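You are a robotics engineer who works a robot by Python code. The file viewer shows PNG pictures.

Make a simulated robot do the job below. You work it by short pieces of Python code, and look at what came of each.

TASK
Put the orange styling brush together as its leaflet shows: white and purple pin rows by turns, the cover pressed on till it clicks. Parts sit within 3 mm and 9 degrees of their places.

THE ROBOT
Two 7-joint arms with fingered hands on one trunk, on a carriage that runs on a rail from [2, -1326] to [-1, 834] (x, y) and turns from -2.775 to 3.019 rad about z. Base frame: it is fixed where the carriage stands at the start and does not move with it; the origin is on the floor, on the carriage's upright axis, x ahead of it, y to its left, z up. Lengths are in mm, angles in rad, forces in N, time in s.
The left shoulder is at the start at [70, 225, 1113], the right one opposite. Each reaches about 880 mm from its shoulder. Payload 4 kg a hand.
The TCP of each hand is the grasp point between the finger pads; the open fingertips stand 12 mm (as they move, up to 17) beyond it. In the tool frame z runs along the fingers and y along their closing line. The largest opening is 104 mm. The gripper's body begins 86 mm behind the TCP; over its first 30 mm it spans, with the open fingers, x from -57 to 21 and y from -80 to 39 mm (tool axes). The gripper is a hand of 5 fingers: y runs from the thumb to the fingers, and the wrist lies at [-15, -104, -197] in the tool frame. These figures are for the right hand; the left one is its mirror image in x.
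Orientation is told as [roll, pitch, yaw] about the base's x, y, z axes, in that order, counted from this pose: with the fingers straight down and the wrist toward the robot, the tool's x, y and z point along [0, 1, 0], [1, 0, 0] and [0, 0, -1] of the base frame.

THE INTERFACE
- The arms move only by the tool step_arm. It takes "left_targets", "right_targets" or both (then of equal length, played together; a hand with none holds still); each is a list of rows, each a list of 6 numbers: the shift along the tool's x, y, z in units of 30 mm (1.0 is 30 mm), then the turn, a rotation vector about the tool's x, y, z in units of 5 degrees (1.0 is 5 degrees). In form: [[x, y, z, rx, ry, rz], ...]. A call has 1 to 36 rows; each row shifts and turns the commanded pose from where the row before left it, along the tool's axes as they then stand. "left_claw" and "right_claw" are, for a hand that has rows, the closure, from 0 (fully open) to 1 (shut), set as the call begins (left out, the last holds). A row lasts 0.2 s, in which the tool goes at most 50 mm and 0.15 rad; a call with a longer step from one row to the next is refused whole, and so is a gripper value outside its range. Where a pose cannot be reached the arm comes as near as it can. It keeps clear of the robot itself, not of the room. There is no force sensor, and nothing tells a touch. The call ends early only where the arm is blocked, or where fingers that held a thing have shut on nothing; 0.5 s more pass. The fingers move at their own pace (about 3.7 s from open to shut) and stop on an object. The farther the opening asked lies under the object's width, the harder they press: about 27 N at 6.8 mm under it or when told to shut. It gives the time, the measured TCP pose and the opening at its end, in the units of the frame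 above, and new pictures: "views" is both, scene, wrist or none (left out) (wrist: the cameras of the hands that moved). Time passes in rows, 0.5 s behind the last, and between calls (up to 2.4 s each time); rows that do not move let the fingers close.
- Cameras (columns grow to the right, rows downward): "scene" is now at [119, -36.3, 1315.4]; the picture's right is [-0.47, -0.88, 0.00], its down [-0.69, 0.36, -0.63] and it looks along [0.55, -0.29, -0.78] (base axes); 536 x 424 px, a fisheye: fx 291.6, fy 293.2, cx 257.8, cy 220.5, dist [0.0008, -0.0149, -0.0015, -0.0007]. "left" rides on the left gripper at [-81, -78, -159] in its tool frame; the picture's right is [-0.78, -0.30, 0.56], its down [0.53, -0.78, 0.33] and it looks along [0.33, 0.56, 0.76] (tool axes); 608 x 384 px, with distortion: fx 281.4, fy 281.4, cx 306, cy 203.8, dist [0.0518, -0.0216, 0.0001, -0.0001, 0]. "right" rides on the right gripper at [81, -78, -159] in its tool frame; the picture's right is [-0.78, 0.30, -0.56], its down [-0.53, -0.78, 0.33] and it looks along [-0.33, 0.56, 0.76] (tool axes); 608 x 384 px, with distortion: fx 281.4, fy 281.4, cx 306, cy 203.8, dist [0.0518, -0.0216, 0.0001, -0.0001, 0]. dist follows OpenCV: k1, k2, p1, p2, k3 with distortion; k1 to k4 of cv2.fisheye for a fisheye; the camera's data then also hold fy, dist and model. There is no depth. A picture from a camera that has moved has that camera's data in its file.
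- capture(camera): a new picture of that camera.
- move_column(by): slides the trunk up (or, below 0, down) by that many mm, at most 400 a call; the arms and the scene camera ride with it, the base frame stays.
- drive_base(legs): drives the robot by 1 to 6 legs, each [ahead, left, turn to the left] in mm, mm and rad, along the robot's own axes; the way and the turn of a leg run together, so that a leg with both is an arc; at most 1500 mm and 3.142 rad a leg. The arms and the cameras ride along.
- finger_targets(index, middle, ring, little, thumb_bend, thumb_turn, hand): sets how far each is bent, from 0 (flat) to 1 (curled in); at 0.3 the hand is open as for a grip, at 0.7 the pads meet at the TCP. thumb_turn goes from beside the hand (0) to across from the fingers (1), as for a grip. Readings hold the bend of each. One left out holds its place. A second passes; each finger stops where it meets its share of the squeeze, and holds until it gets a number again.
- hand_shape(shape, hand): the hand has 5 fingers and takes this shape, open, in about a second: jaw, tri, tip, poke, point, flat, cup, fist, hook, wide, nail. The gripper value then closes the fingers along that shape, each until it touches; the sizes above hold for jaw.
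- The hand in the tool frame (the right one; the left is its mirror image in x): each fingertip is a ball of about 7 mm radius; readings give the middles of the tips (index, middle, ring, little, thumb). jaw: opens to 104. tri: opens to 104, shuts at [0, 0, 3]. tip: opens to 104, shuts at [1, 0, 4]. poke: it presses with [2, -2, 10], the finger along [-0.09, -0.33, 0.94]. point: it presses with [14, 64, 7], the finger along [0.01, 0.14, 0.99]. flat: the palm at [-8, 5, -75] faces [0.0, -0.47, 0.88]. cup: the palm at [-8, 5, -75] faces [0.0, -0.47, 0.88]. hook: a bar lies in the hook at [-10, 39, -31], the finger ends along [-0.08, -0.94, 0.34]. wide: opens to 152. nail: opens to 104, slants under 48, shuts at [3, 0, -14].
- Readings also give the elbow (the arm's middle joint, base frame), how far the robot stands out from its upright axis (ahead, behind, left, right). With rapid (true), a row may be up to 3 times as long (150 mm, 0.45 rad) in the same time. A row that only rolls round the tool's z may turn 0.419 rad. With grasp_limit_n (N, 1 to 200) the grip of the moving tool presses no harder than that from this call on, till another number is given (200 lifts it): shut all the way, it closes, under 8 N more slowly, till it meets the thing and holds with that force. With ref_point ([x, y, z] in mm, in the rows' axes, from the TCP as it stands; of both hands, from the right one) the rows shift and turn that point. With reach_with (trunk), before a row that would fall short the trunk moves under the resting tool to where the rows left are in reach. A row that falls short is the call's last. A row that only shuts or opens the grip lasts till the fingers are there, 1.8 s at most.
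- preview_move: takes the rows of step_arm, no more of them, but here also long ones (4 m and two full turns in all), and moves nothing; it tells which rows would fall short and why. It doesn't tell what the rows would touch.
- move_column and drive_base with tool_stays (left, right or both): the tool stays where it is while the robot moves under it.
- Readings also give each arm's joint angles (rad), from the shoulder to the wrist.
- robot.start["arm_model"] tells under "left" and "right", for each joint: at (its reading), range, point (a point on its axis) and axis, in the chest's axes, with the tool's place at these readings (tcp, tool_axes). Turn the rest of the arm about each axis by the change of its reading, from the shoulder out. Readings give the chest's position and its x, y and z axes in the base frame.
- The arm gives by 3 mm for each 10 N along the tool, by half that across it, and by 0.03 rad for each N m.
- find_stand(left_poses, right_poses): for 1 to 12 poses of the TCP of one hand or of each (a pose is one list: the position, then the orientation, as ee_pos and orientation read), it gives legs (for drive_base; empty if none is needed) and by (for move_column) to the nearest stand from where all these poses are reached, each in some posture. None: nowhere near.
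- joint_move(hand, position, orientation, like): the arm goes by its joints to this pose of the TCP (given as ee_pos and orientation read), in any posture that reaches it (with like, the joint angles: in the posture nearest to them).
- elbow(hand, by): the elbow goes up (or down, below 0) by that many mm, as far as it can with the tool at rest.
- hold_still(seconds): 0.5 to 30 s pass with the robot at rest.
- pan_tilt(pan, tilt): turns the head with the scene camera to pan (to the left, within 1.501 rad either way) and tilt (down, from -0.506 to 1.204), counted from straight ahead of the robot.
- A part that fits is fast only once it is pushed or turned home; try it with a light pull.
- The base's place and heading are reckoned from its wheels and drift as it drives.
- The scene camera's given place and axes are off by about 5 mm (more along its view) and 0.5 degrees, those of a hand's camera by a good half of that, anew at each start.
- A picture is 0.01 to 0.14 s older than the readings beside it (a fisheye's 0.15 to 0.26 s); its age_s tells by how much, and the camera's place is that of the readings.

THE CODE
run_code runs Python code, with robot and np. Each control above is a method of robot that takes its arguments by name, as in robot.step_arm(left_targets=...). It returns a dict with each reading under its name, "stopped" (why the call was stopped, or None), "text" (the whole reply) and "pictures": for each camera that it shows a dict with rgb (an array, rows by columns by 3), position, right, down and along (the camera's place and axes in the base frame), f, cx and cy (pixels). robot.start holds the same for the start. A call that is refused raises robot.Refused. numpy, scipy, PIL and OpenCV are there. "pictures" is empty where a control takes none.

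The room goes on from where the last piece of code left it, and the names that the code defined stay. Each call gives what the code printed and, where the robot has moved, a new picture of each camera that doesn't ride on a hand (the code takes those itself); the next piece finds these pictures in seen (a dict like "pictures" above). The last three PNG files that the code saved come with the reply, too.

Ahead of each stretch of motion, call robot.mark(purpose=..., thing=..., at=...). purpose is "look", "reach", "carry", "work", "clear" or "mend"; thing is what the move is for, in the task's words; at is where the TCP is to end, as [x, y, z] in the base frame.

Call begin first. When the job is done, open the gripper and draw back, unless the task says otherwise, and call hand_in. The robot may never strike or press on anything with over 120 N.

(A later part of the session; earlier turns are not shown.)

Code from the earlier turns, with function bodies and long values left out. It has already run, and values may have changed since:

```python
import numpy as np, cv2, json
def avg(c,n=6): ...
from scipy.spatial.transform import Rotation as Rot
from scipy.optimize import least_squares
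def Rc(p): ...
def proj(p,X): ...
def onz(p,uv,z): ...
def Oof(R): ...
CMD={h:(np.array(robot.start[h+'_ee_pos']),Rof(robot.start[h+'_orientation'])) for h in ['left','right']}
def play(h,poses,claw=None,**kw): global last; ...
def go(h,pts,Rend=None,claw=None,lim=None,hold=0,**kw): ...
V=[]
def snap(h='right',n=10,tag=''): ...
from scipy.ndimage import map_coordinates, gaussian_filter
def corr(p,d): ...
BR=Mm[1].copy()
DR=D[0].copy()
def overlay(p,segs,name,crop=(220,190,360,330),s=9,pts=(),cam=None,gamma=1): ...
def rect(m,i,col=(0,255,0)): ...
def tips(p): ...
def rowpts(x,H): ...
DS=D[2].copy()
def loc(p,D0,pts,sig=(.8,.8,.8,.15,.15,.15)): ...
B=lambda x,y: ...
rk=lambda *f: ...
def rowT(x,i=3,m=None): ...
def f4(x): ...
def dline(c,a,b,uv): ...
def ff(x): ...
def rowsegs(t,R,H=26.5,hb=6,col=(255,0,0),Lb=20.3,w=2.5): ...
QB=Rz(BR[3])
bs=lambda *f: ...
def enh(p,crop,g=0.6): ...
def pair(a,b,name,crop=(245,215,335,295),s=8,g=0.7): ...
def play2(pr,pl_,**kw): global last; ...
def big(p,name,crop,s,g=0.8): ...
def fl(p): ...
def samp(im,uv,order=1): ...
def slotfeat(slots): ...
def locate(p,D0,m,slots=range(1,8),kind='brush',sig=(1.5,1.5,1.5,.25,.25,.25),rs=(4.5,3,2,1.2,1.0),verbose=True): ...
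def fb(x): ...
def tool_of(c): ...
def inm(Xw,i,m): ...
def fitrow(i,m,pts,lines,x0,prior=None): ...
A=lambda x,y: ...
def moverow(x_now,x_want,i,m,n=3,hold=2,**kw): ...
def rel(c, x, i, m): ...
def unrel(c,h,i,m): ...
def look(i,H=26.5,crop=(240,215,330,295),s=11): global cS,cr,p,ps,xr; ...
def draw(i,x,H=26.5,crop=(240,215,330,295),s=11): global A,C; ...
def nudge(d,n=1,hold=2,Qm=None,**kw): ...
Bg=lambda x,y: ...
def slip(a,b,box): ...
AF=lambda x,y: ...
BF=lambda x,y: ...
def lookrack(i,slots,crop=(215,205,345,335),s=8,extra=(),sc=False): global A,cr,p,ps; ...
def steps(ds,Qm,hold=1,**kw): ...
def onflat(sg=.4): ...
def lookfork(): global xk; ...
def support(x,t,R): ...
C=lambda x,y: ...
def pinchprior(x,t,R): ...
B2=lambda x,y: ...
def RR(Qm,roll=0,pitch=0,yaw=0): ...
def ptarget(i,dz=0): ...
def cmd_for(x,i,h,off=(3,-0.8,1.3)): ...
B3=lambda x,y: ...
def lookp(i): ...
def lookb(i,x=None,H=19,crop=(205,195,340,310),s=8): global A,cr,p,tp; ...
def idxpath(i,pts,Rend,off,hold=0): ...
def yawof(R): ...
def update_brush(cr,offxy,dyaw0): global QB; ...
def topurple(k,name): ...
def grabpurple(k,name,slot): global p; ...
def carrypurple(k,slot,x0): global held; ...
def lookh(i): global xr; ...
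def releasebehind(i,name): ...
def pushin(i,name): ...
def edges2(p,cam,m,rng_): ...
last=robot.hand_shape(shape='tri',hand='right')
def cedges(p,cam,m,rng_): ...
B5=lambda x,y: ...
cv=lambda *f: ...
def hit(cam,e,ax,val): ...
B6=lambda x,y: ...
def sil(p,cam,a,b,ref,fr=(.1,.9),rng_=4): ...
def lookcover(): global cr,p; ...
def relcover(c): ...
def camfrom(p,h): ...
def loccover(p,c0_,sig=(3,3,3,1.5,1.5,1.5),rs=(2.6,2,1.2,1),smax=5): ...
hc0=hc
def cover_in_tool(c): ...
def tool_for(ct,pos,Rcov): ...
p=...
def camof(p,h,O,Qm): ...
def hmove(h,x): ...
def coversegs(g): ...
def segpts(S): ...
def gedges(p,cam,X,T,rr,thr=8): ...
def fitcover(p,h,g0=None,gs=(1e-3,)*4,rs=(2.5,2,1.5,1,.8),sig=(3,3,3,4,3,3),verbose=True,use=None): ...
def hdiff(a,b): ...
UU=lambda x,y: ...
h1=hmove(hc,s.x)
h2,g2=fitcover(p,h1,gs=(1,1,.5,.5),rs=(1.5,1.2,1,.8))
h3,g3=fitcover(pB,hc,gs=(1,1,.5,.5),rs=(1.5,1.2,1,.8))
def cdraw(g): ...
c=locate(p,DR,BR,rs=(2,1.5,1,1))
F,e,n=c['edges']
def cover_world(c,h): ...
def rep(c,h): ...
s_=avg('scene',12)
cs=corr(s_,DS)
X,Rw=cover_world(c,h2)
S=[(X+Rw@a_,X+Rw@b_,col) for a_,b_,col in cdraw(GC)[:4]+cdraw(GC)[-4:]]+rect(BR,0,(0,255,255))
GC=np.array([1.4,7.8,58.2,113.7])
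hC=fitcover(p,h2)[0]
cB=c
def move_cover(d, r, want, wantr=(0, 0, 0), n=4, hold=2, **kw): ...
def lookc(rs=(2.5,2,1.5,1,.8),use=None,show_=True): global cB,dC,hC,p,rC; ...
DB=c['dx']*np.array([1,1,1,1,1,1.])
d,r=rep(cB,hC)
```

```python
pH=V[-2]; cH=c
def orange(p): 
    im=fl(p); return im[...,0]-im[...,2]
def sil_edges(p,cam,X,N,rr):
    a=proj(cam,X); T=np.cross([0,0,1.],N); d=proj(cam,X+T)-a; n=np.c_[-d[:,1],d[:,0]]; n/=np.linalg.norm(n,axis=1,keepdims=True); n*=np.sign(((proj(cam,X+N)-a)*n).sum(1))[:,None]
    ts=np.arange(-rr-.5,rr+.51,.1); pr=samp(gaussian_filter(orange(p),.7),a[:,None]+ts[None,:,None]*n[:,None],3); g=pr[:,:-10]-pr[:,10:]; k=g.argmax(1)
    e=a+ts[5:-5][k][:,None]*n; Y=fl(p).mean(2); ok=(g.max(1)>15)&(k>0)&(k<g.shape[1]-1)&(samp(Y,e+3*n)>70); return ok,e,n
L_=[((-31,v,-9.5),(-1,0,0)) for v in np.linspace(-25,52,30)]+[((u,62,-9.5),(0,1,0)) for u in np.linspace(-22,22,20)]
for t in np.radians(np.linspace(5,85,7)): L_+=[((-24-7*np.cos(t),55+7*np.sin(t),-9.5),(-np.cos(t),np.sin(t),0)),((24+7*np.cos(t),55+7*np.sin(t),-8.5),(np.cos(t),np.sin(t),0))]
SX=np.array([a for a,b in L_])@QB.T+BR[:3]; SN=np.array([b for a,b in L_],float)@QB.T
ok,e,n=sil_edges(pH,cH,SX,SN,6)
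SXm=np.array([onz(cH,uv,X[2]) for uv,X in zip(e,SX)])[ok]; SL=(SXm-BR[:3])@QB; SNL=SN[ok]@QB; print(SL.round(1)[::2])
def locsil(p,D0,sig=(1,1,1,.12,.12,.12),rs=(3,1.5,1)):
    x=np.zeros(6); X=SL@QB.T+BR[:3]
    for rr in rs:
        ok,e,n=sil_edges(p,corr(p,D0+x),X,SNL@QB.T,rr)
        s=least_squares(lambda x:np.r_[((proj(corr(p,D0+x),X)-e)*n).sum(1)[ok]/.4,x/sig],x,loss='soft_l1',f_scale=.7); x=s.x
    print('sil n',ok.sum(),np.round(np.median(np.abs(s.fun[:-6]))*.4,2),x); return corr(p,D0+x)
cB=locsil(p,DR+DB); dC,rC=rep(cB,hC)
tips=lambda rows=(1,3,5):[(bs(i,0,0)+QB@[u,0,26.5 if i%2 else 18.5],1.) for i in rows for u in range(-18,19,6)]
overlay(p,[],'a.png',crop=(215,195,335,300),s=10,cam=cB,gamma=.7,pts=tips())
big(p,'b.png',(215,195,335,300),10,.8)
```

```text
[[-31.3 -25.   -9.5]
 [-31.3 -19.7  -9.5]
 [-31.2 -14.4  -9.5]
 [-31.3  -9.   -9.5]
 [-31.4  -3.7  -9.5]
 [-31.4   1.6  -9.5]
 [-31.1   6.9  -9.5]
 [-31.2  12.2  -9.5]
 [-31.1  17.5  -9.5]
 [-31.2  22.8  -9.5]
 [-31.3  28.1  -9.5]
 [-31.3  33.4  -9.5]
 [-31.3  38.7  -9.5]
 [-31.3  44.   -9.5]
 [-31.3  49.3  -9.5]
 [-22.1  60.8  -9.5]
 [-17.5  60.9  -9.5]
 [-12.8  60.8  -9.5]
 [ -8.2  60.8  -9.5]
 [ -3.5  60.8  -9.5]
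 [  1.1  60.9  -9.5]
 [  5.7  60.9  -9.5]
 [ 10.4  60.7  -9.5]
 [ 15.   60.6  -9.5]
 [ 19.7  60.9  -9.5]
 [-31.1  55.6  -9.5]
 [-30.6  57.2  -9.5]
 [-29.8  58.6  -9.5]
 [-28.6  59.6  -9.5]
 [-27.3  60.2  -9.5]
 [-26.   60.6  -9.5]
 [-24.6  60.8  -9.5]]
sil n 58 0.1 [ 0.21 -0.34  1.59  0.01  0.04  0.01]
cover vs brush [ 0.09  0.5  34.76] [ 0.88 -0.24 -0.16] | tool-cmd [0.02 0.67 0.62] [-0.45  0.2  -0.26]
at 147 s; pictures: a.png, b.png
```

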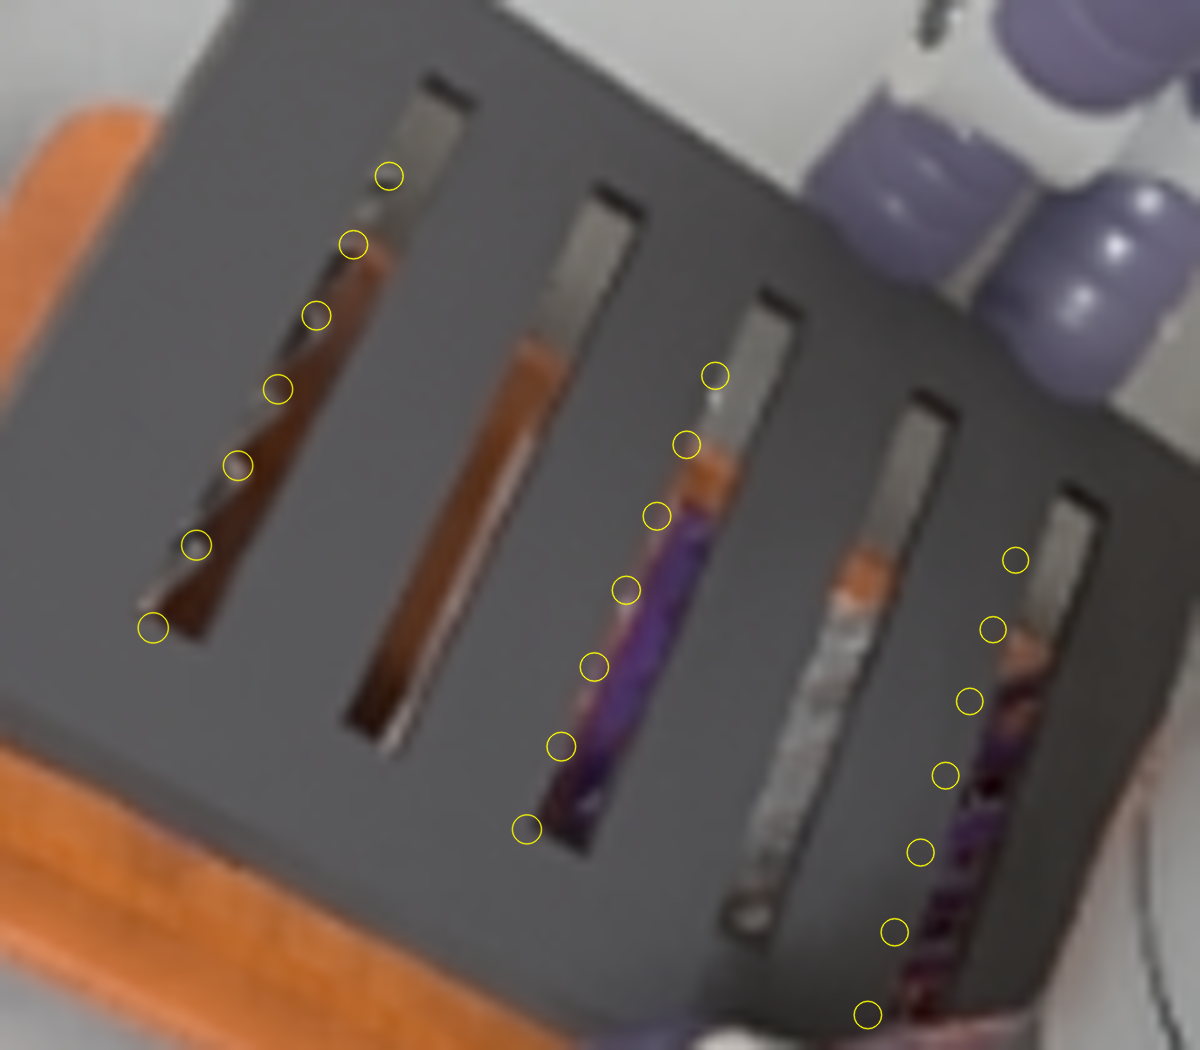

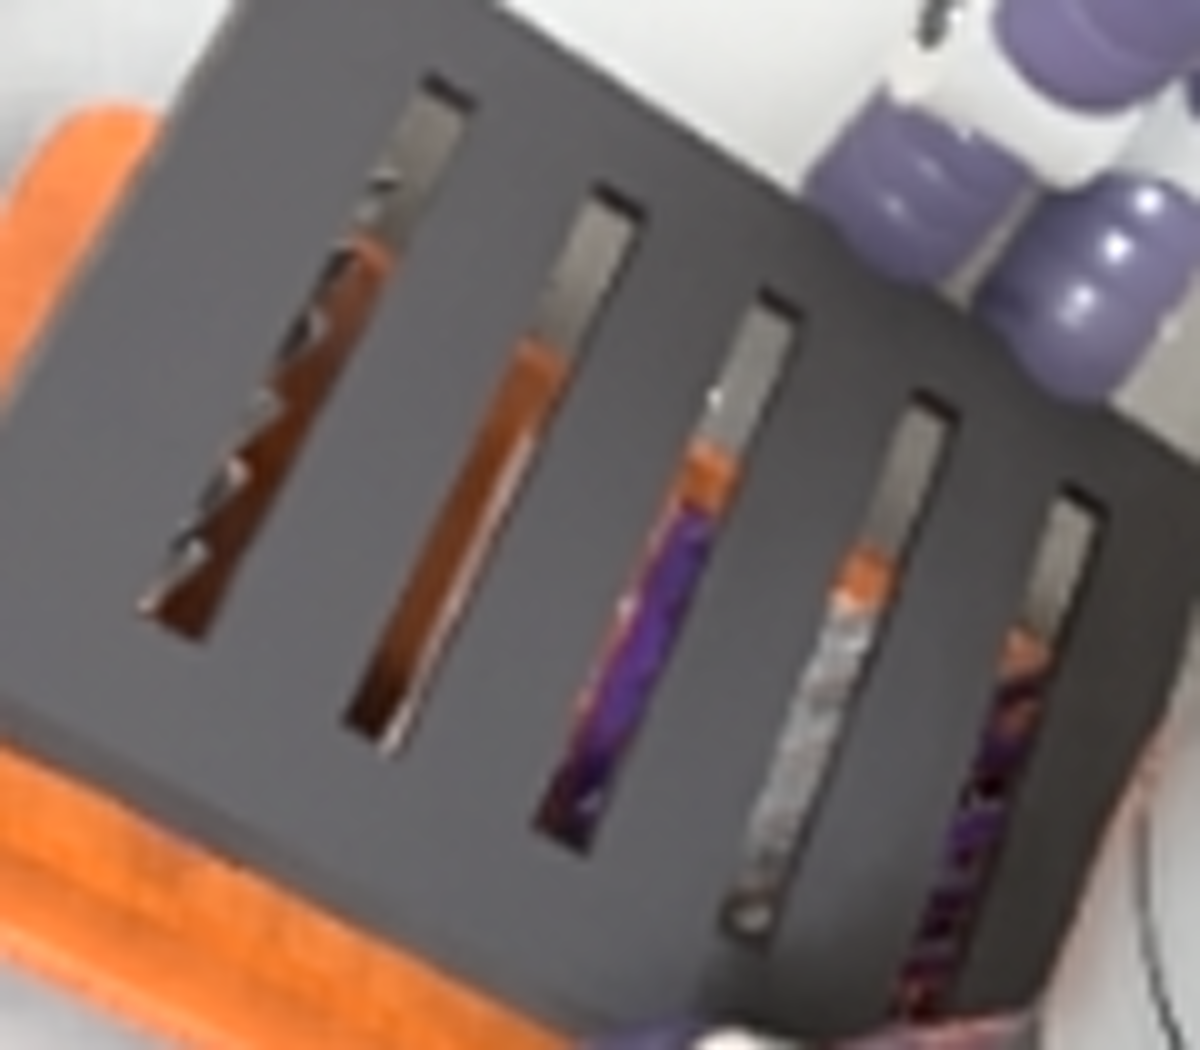

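```python
def lookc(rs=(2.5,2,1.5,1,.8),use=None,show_=True,rows=(1,3,5)):
    global p,hC,cB,dC,rC,s_
    p=snap(); hC=fitcover(p,hC,rs=rs,use=use)[0]; print('in hand',hdiff(hc0,hC))
    cB=locsil(p,DR+DB); dC,rC=rep(cB,hC); rep(corr(p,DR+DB),hC)
    X,Rw=cover_world(cB,hC)
    S=[(X+Rw@a_,X+Rw@b_,col) for a_,b_,col in cdraw(GC)]
    s_=avg('scene',12); s_['fl']=s_['rgb'].astype(np.float32)
    if show_:
        overlay(p,S,'a.png',crop=(170,170,370,340),s=6,cam=cB,gamma=.7,pts=tips(rows)); big(p,'b.png',(170,170,370,340),6,.8); big(s_,'c.png',(135,225,230,300),11,.7)
steps([(0,-.5,-3),(0,-.5,-5.5),(0,-.5,-8),(0,-.5,-10.5)],QB,hold=2)
lookc()
```

```text
right t 148.5 stop None pos [476.2, -40.4, 892.2] ori [ 2.69 -0.8   7.91] err [0.66 1.2  0.75] gap 51.2 tips [7.8, 30.8, 4.8] [0.5, -36.7, 2.8]
cover n 129 med 0.13 x [-0.04 -0.01 -0.03 -0.02 -0.24 -0.  ] g [  1.4   7.8  58.2 113.7]
in hand [-0.13  0.31 -0.8  -1.64 -0.03 -0.48]
sil n 56 0.1 [ 0.27 -0.03  0.95  0.    0.03 -0.01]
cover vs brush [ 0.43 -0.37 24.34] [ 0.87 -0.34 -0.23] | tool-cmd [0.4  0.31 0.72] [-0.44  0.33 -0.32]
cover vs brush [-0.26  0.19 24.86] [ 0.9  -0.33 -0.23] | tool-cmd [-0.29  0.87  1.24] [-0.41  0.34 -0.32]
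at 149 s; pictures: scene, a.png, b.png, c.png
```

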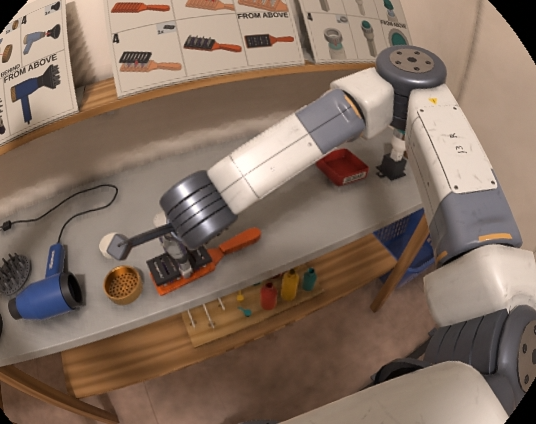

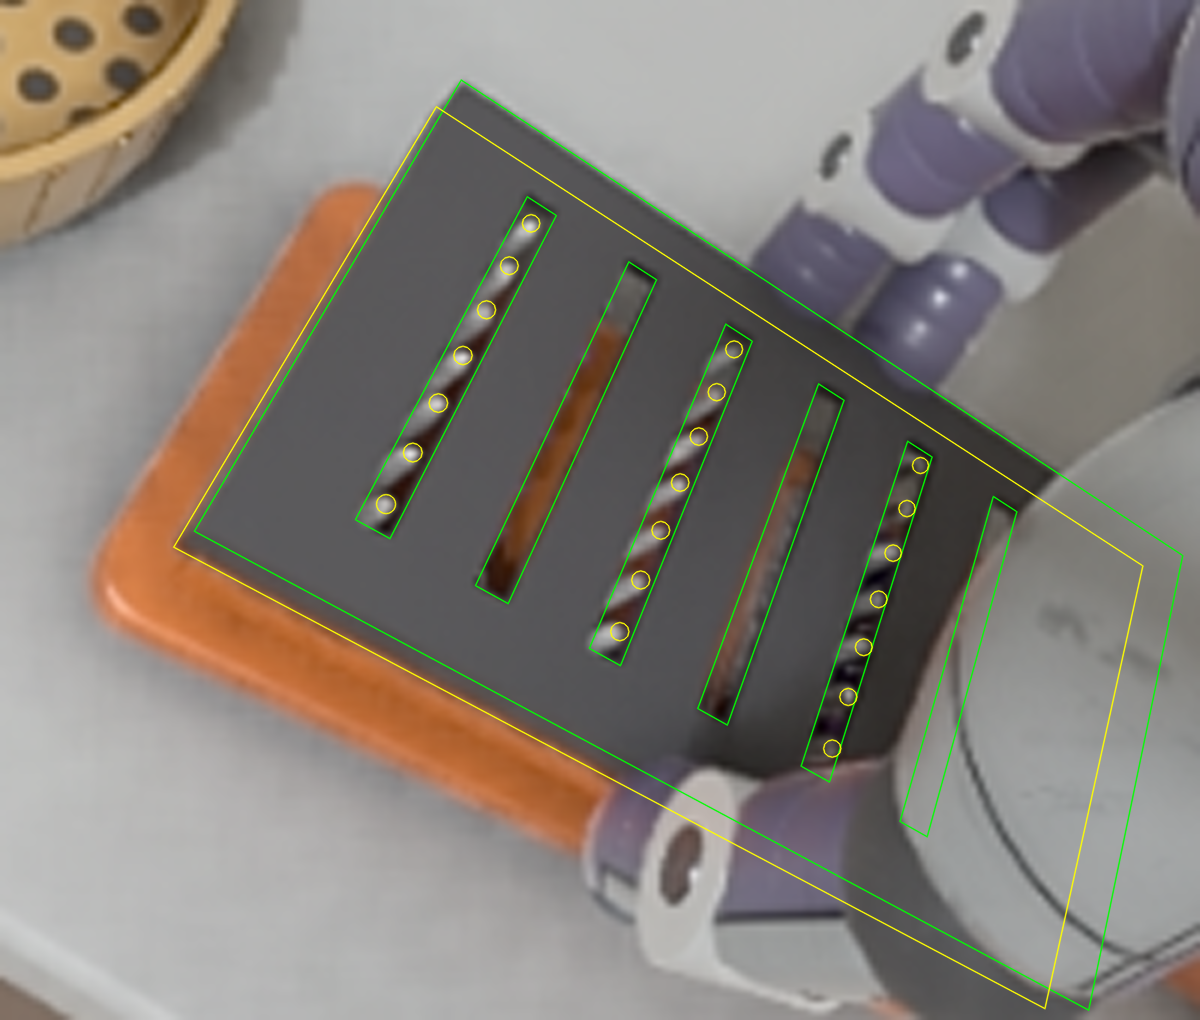

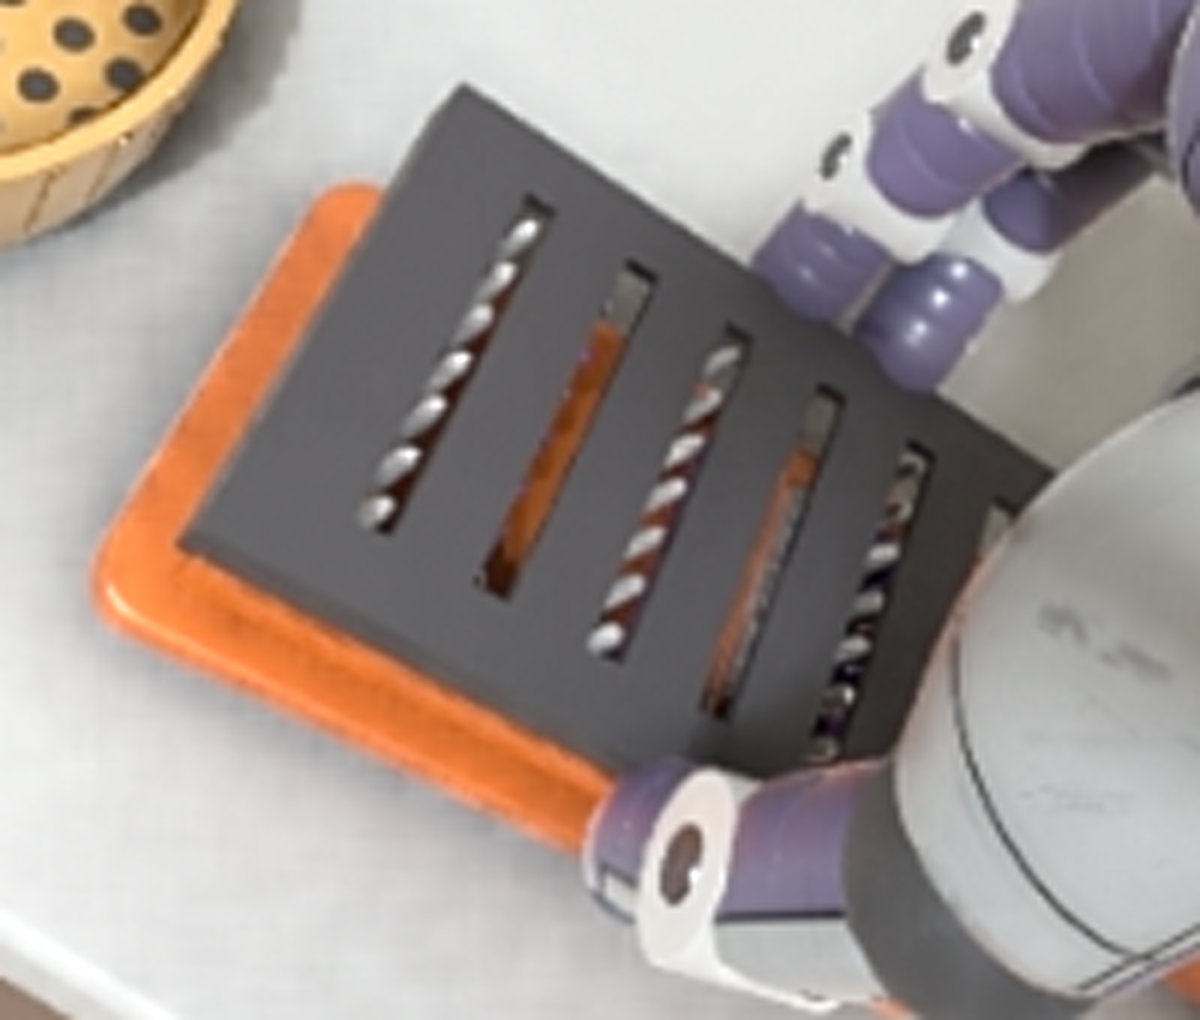

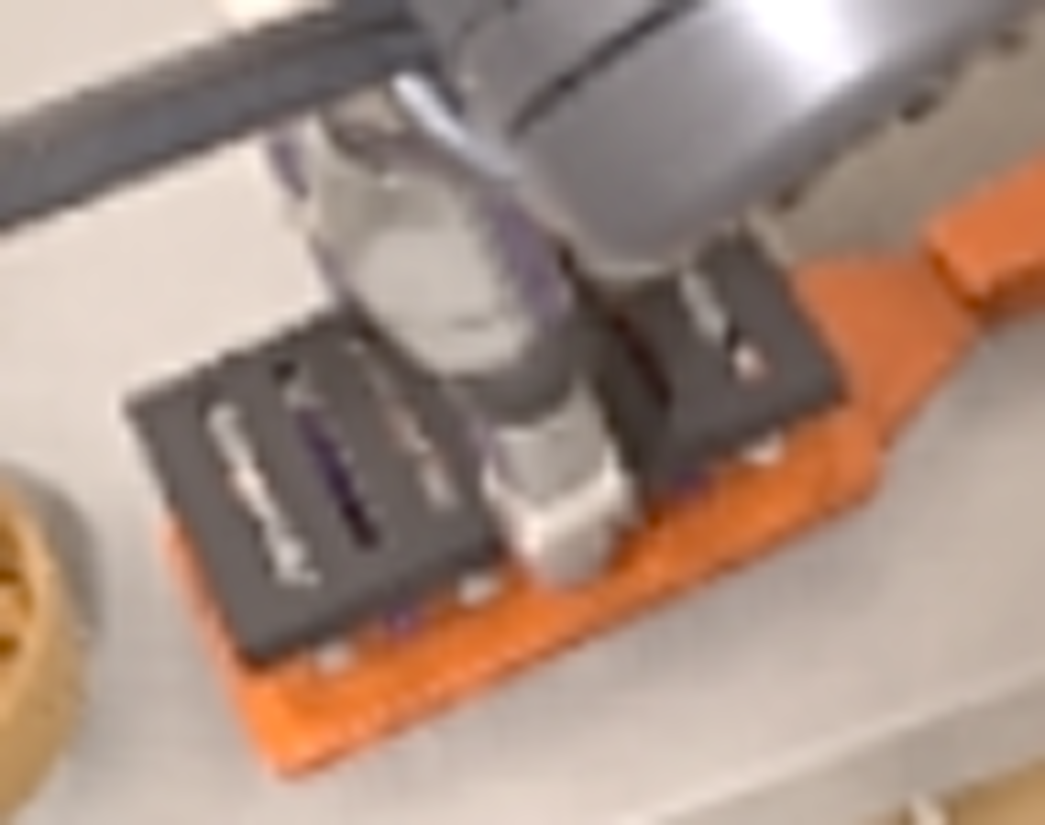

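```python
steps([(-.1,0,-3),(-.2,0,-6),(-.3,0,-8.5),(-.4,0,-11),(-.4,0,-13.5)],QB,hold=2)
useP=lambda X,K:(K>=20)|((K%4==0)&(K//4%2==1))|((K%4==2))
lookc(rs=(1.2,1,.8),use=useP,rows=(1,2,3,4,5))
```

```text
right t 150.0 stop None pos [476.4, -41.7, 878.3] ori [ 2.69 -0.8   7.91] err [ 1.26 -0.05  0.35] gap 50.6 tips [8.1, 30.9, 3.2] [0.0, -36.9, 2.5]
cover n 64 med 0.1 x [ 0.18 -0.27  0.06 -0.02  0.25 -0.24] g [  1.4   7.8  58.2 113.7]
in hand [ 0.06  0.04 -0.73 -1.65  0.22 -0.73]
sil n 54 0.1 [-0.17 -1.06  1.32  0.02  0.01 -0.  ]
cover vs brush [ 0.42 -0.83 10.42] [ 0.83 -0.11 -0.37] | tool-cmd [0.61 0.12 0.24] [-0.46  0.31 -0.22]
cover vs brush [-1.17 -1.14 11.09] [ 0.84 -0.08 -0.38] | tool-cmd [-0.99 -0.18  0.91] [-0.46  0.33 -0.23]
at 150 s; pictures: scene, a.png, b.png, c.png
```

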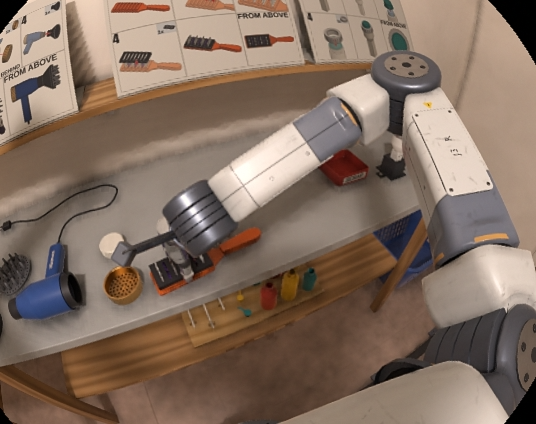

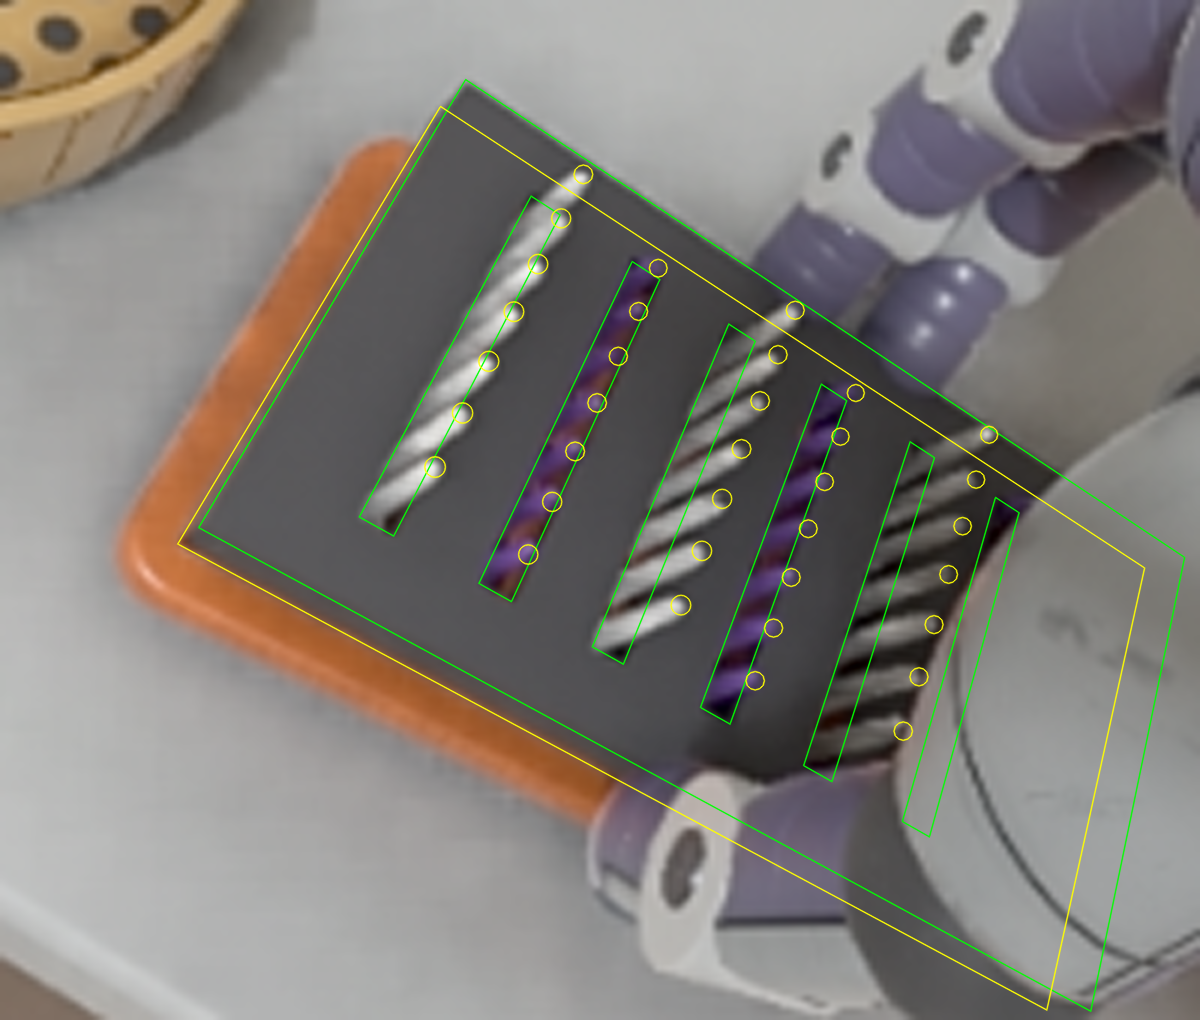

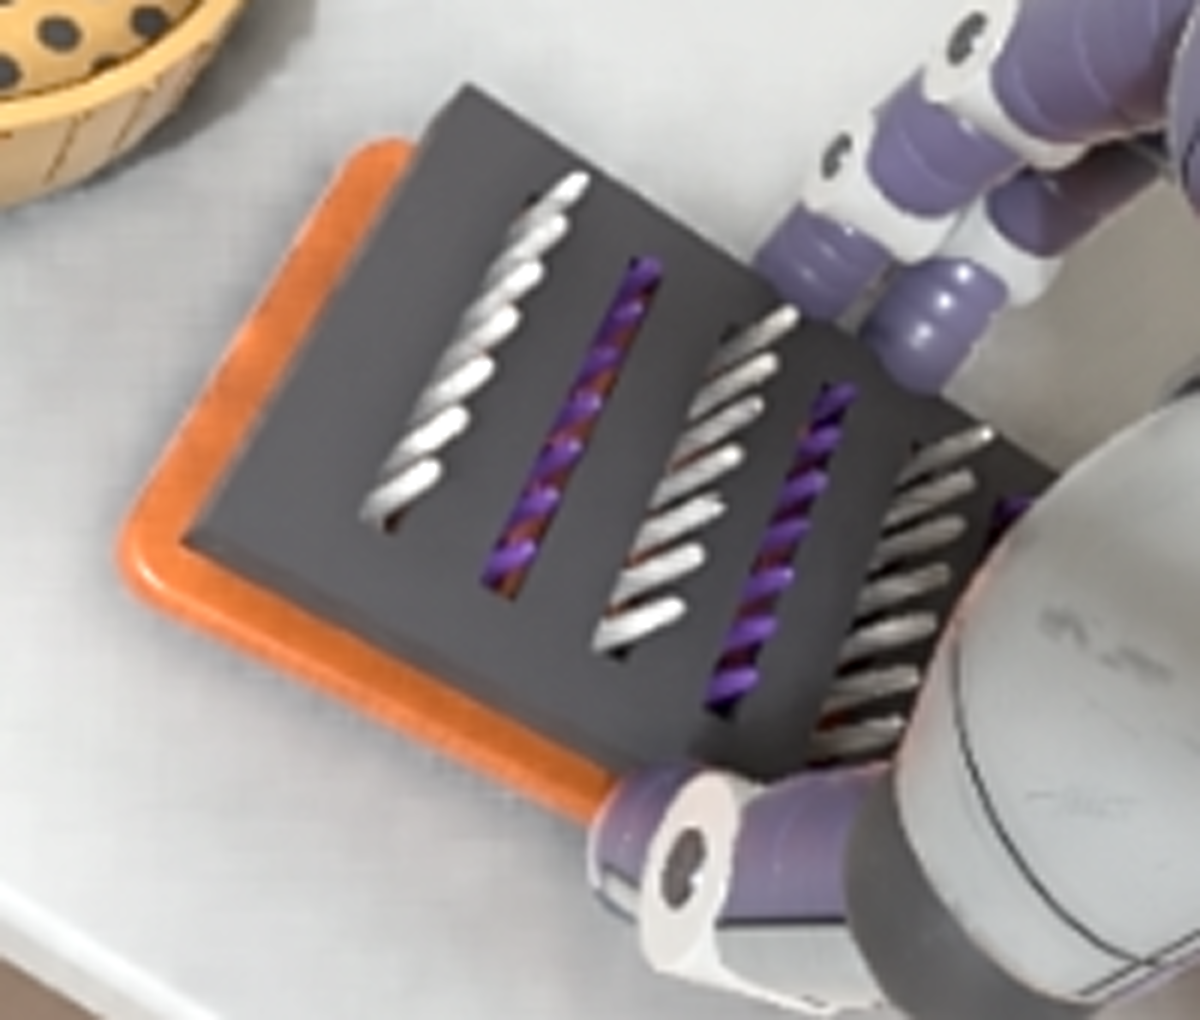

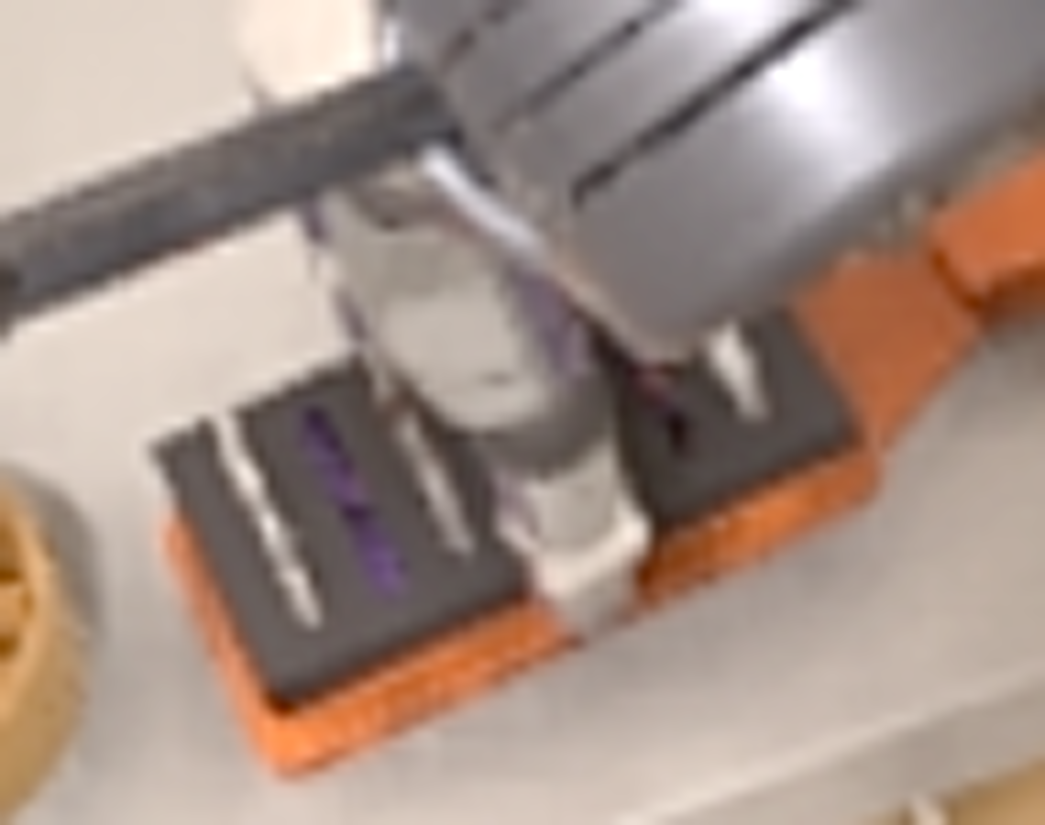

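```python
b_,R_=CMD['right']; R2=Rot.from_rotvec(QB@np.radians([-.7,0,.3])).as_matrix()@R_
ps=[(b_+QB@np.array(d),R2) for d in [(-.1,.7,-1),(-.1,.7,-3),(-.1,.7,-5),(-.1,.7,-7)]]
play('right',ps+[ps[-1]]*2)
lookc(rs=(2,1.2,1,.8),use=useP,rows=(1,2,3,4,5))
```

```text
right t 151.3 stop None pos [476.0, -40.1, 871.1] ori [ 2.29 -0.52  8.42] err [1.05 0.87 0.15] gap 50.6 tips [8.1, 30.9, 3.2] [0.0, -36.9, 2.5]
cover n 61 med 0.1 x [ 0.07 -0.04 -0.13 -0.18 -0.27  0.1 ] g [  1.4   7.8  58.2 113.7]
in hand [ 0.12 -0.   -0.86 -1.84 -0.05 -0.63]
sil n 52 0.09 [ 1.2  -1.    1.5   0.04  0.06 -0.02]
cover vs brush [ 0.66 -0.1   3.12] [ 0.26 -0.14  0.18] | tool-cmd [0.88 0.24 0.06] [-0.15  0.55 -0.07]
cover vs brush [-1.5   0.85  3.15] [ 0.31 -0.08  0.16] | tool-cmd [-1.27  1.19  0.09] [-0.11  0.6  -0.09]
at 151 s; pictures: scene, a.png, b.png, c.png
```

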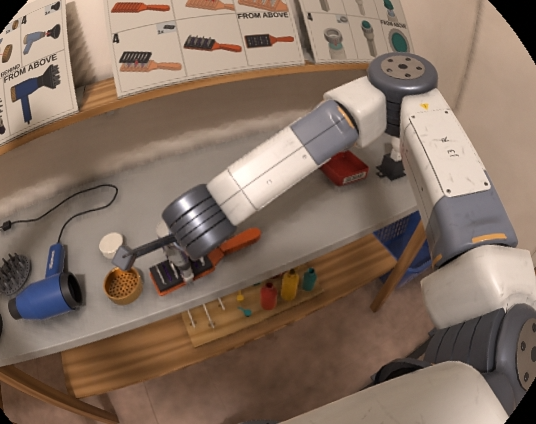

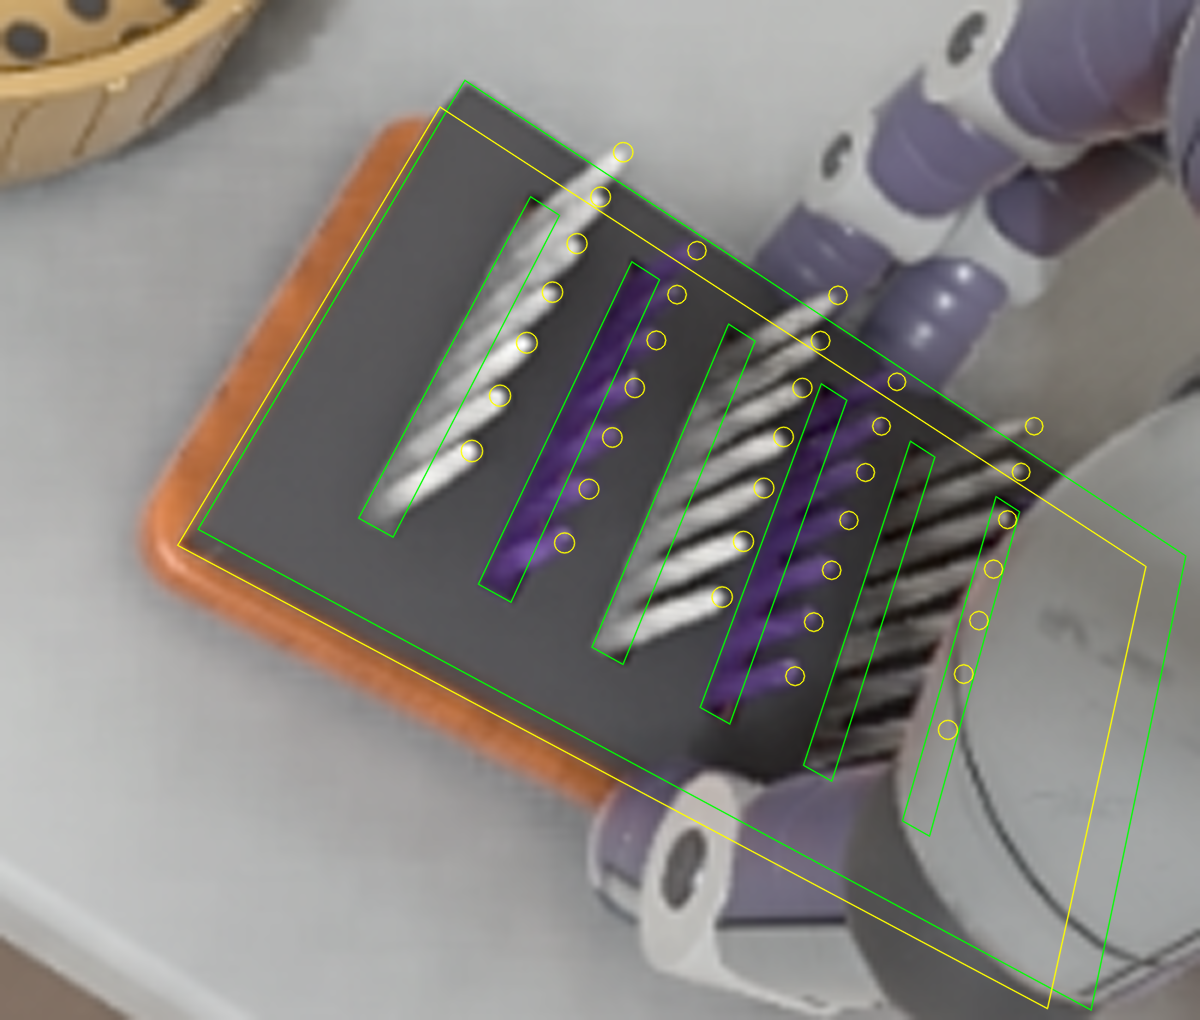

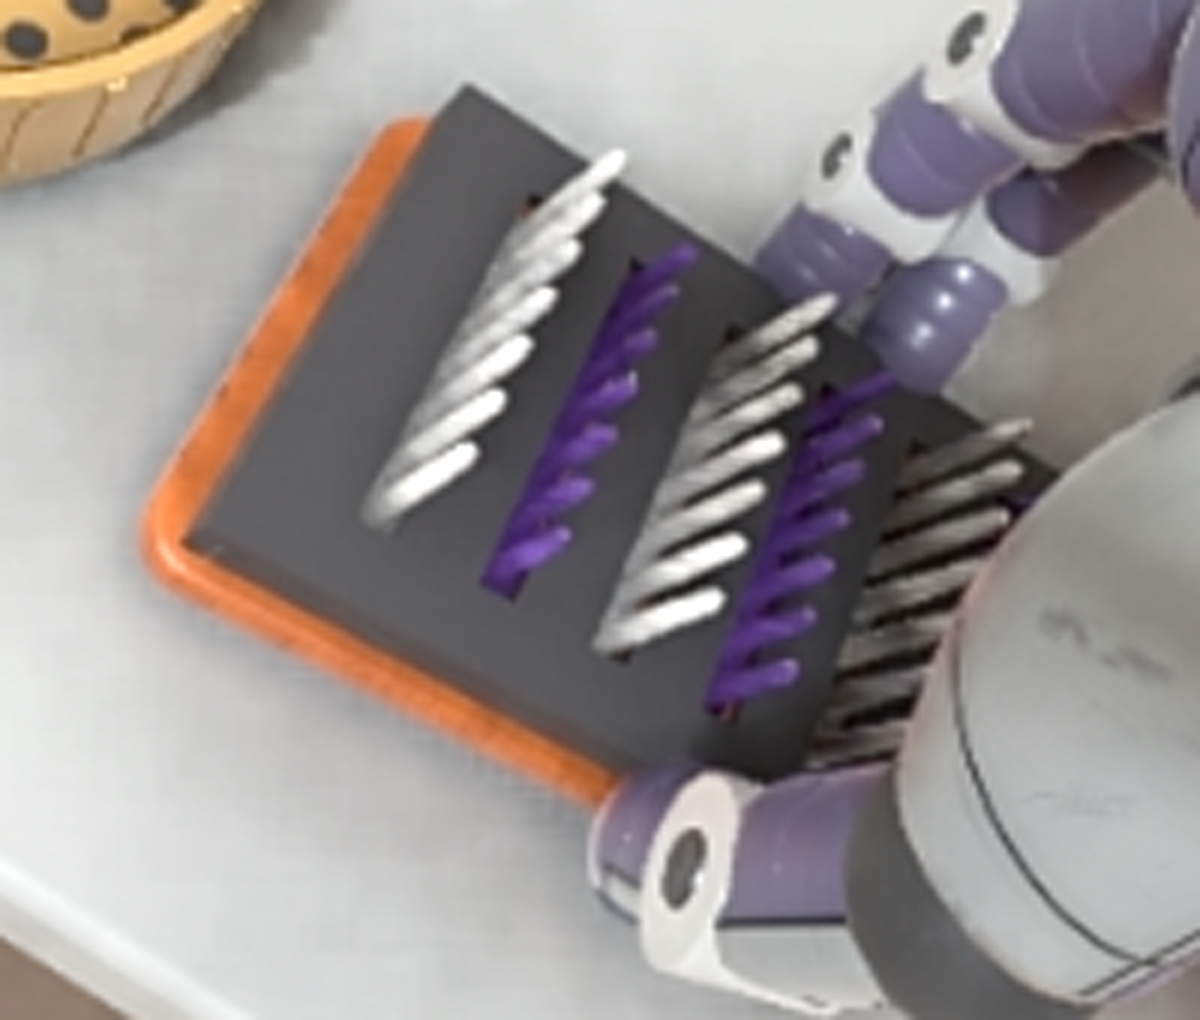

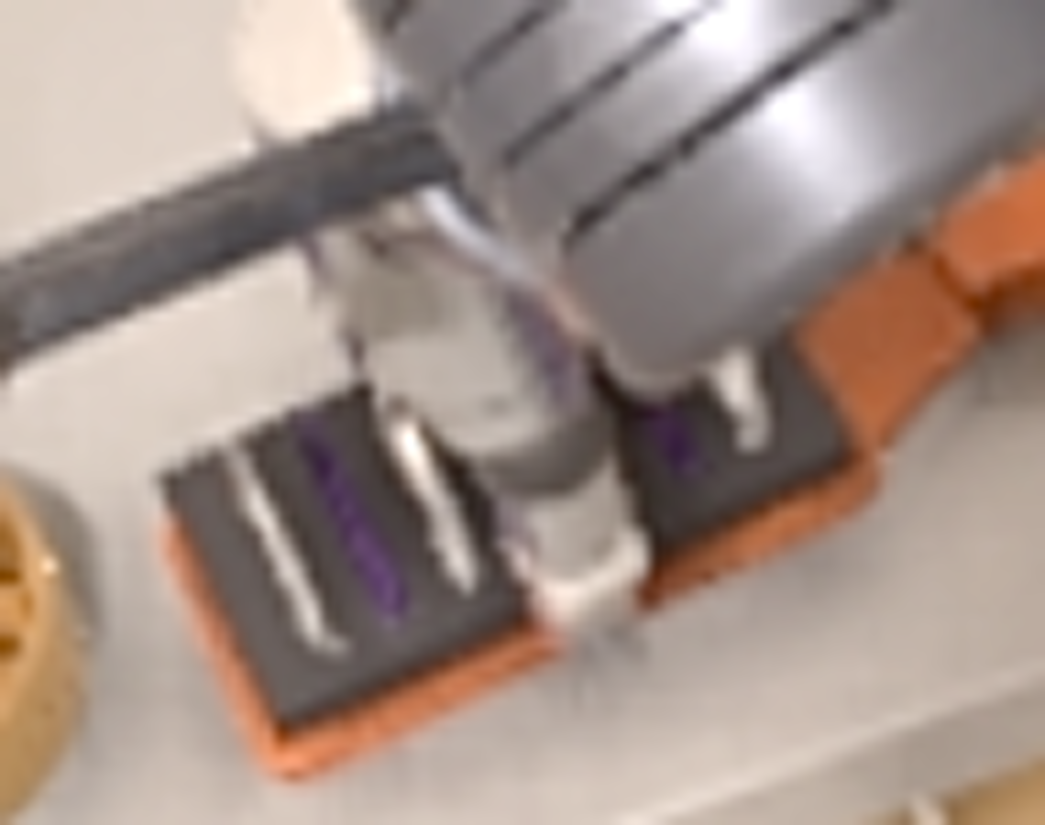

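```python
robot.mark(purpose="work",thing="cover",at=[float(x) for x in CMD['right'][0]+[0,0,-6]])
pPre=p
steps([(0,0,-1.5),(0,0,-3),(0,0,-4)],QB,hold=2)
lookc(rs=(2,1.2,1,.8),use=useP,rows=(1,2,3,4,5)); print(last['right_fingertips'])
```

```text
right t 152.4 stop None pos [475.2, -40.6, 869.3] ori [ 2.29 -0.52  8.37] err [0.25 0.37 2.35] gap 51.6 tips [9.4, 30.4, 3.6] [-1.0, -37.0, 3.5]
cover n 57 med 0.11 x [ 0.95 -0.84 -2.81  0.86 -2.83  0.94] g [  1.4   7.8  58.2 113.7]
in hand [ 1.07 -0.94 -3.64 -0.99 -2.87  0.36]
sil n 52 0.1 [-0.03 -1.02  1.63 -0.    0.04  0.05]
cover vs brush [ 1.81 -0.84 -1.82] [ 1.12 -2.98  1.  ] | tool-cmd [1.08 0.32 1.93] [-0.15  0.54 -0.19]
cover vs brush [ 0.08 -0.83 -0.98] [ 1.13 -2.94  1.05] | tool-cmd [-0.65  0.33  2.77] [-0.15  0.57 -0.14]
[[9.4, 30.4, 3.6], [-7.6, 30.0, 3.3], [-24.3, -3.9, -66.4], [-36.5, -5.1, -70.1], [-1.0, -37.0, 3.5]]
at 152 s; pictures: scene, a.png, b.png, c.png
```

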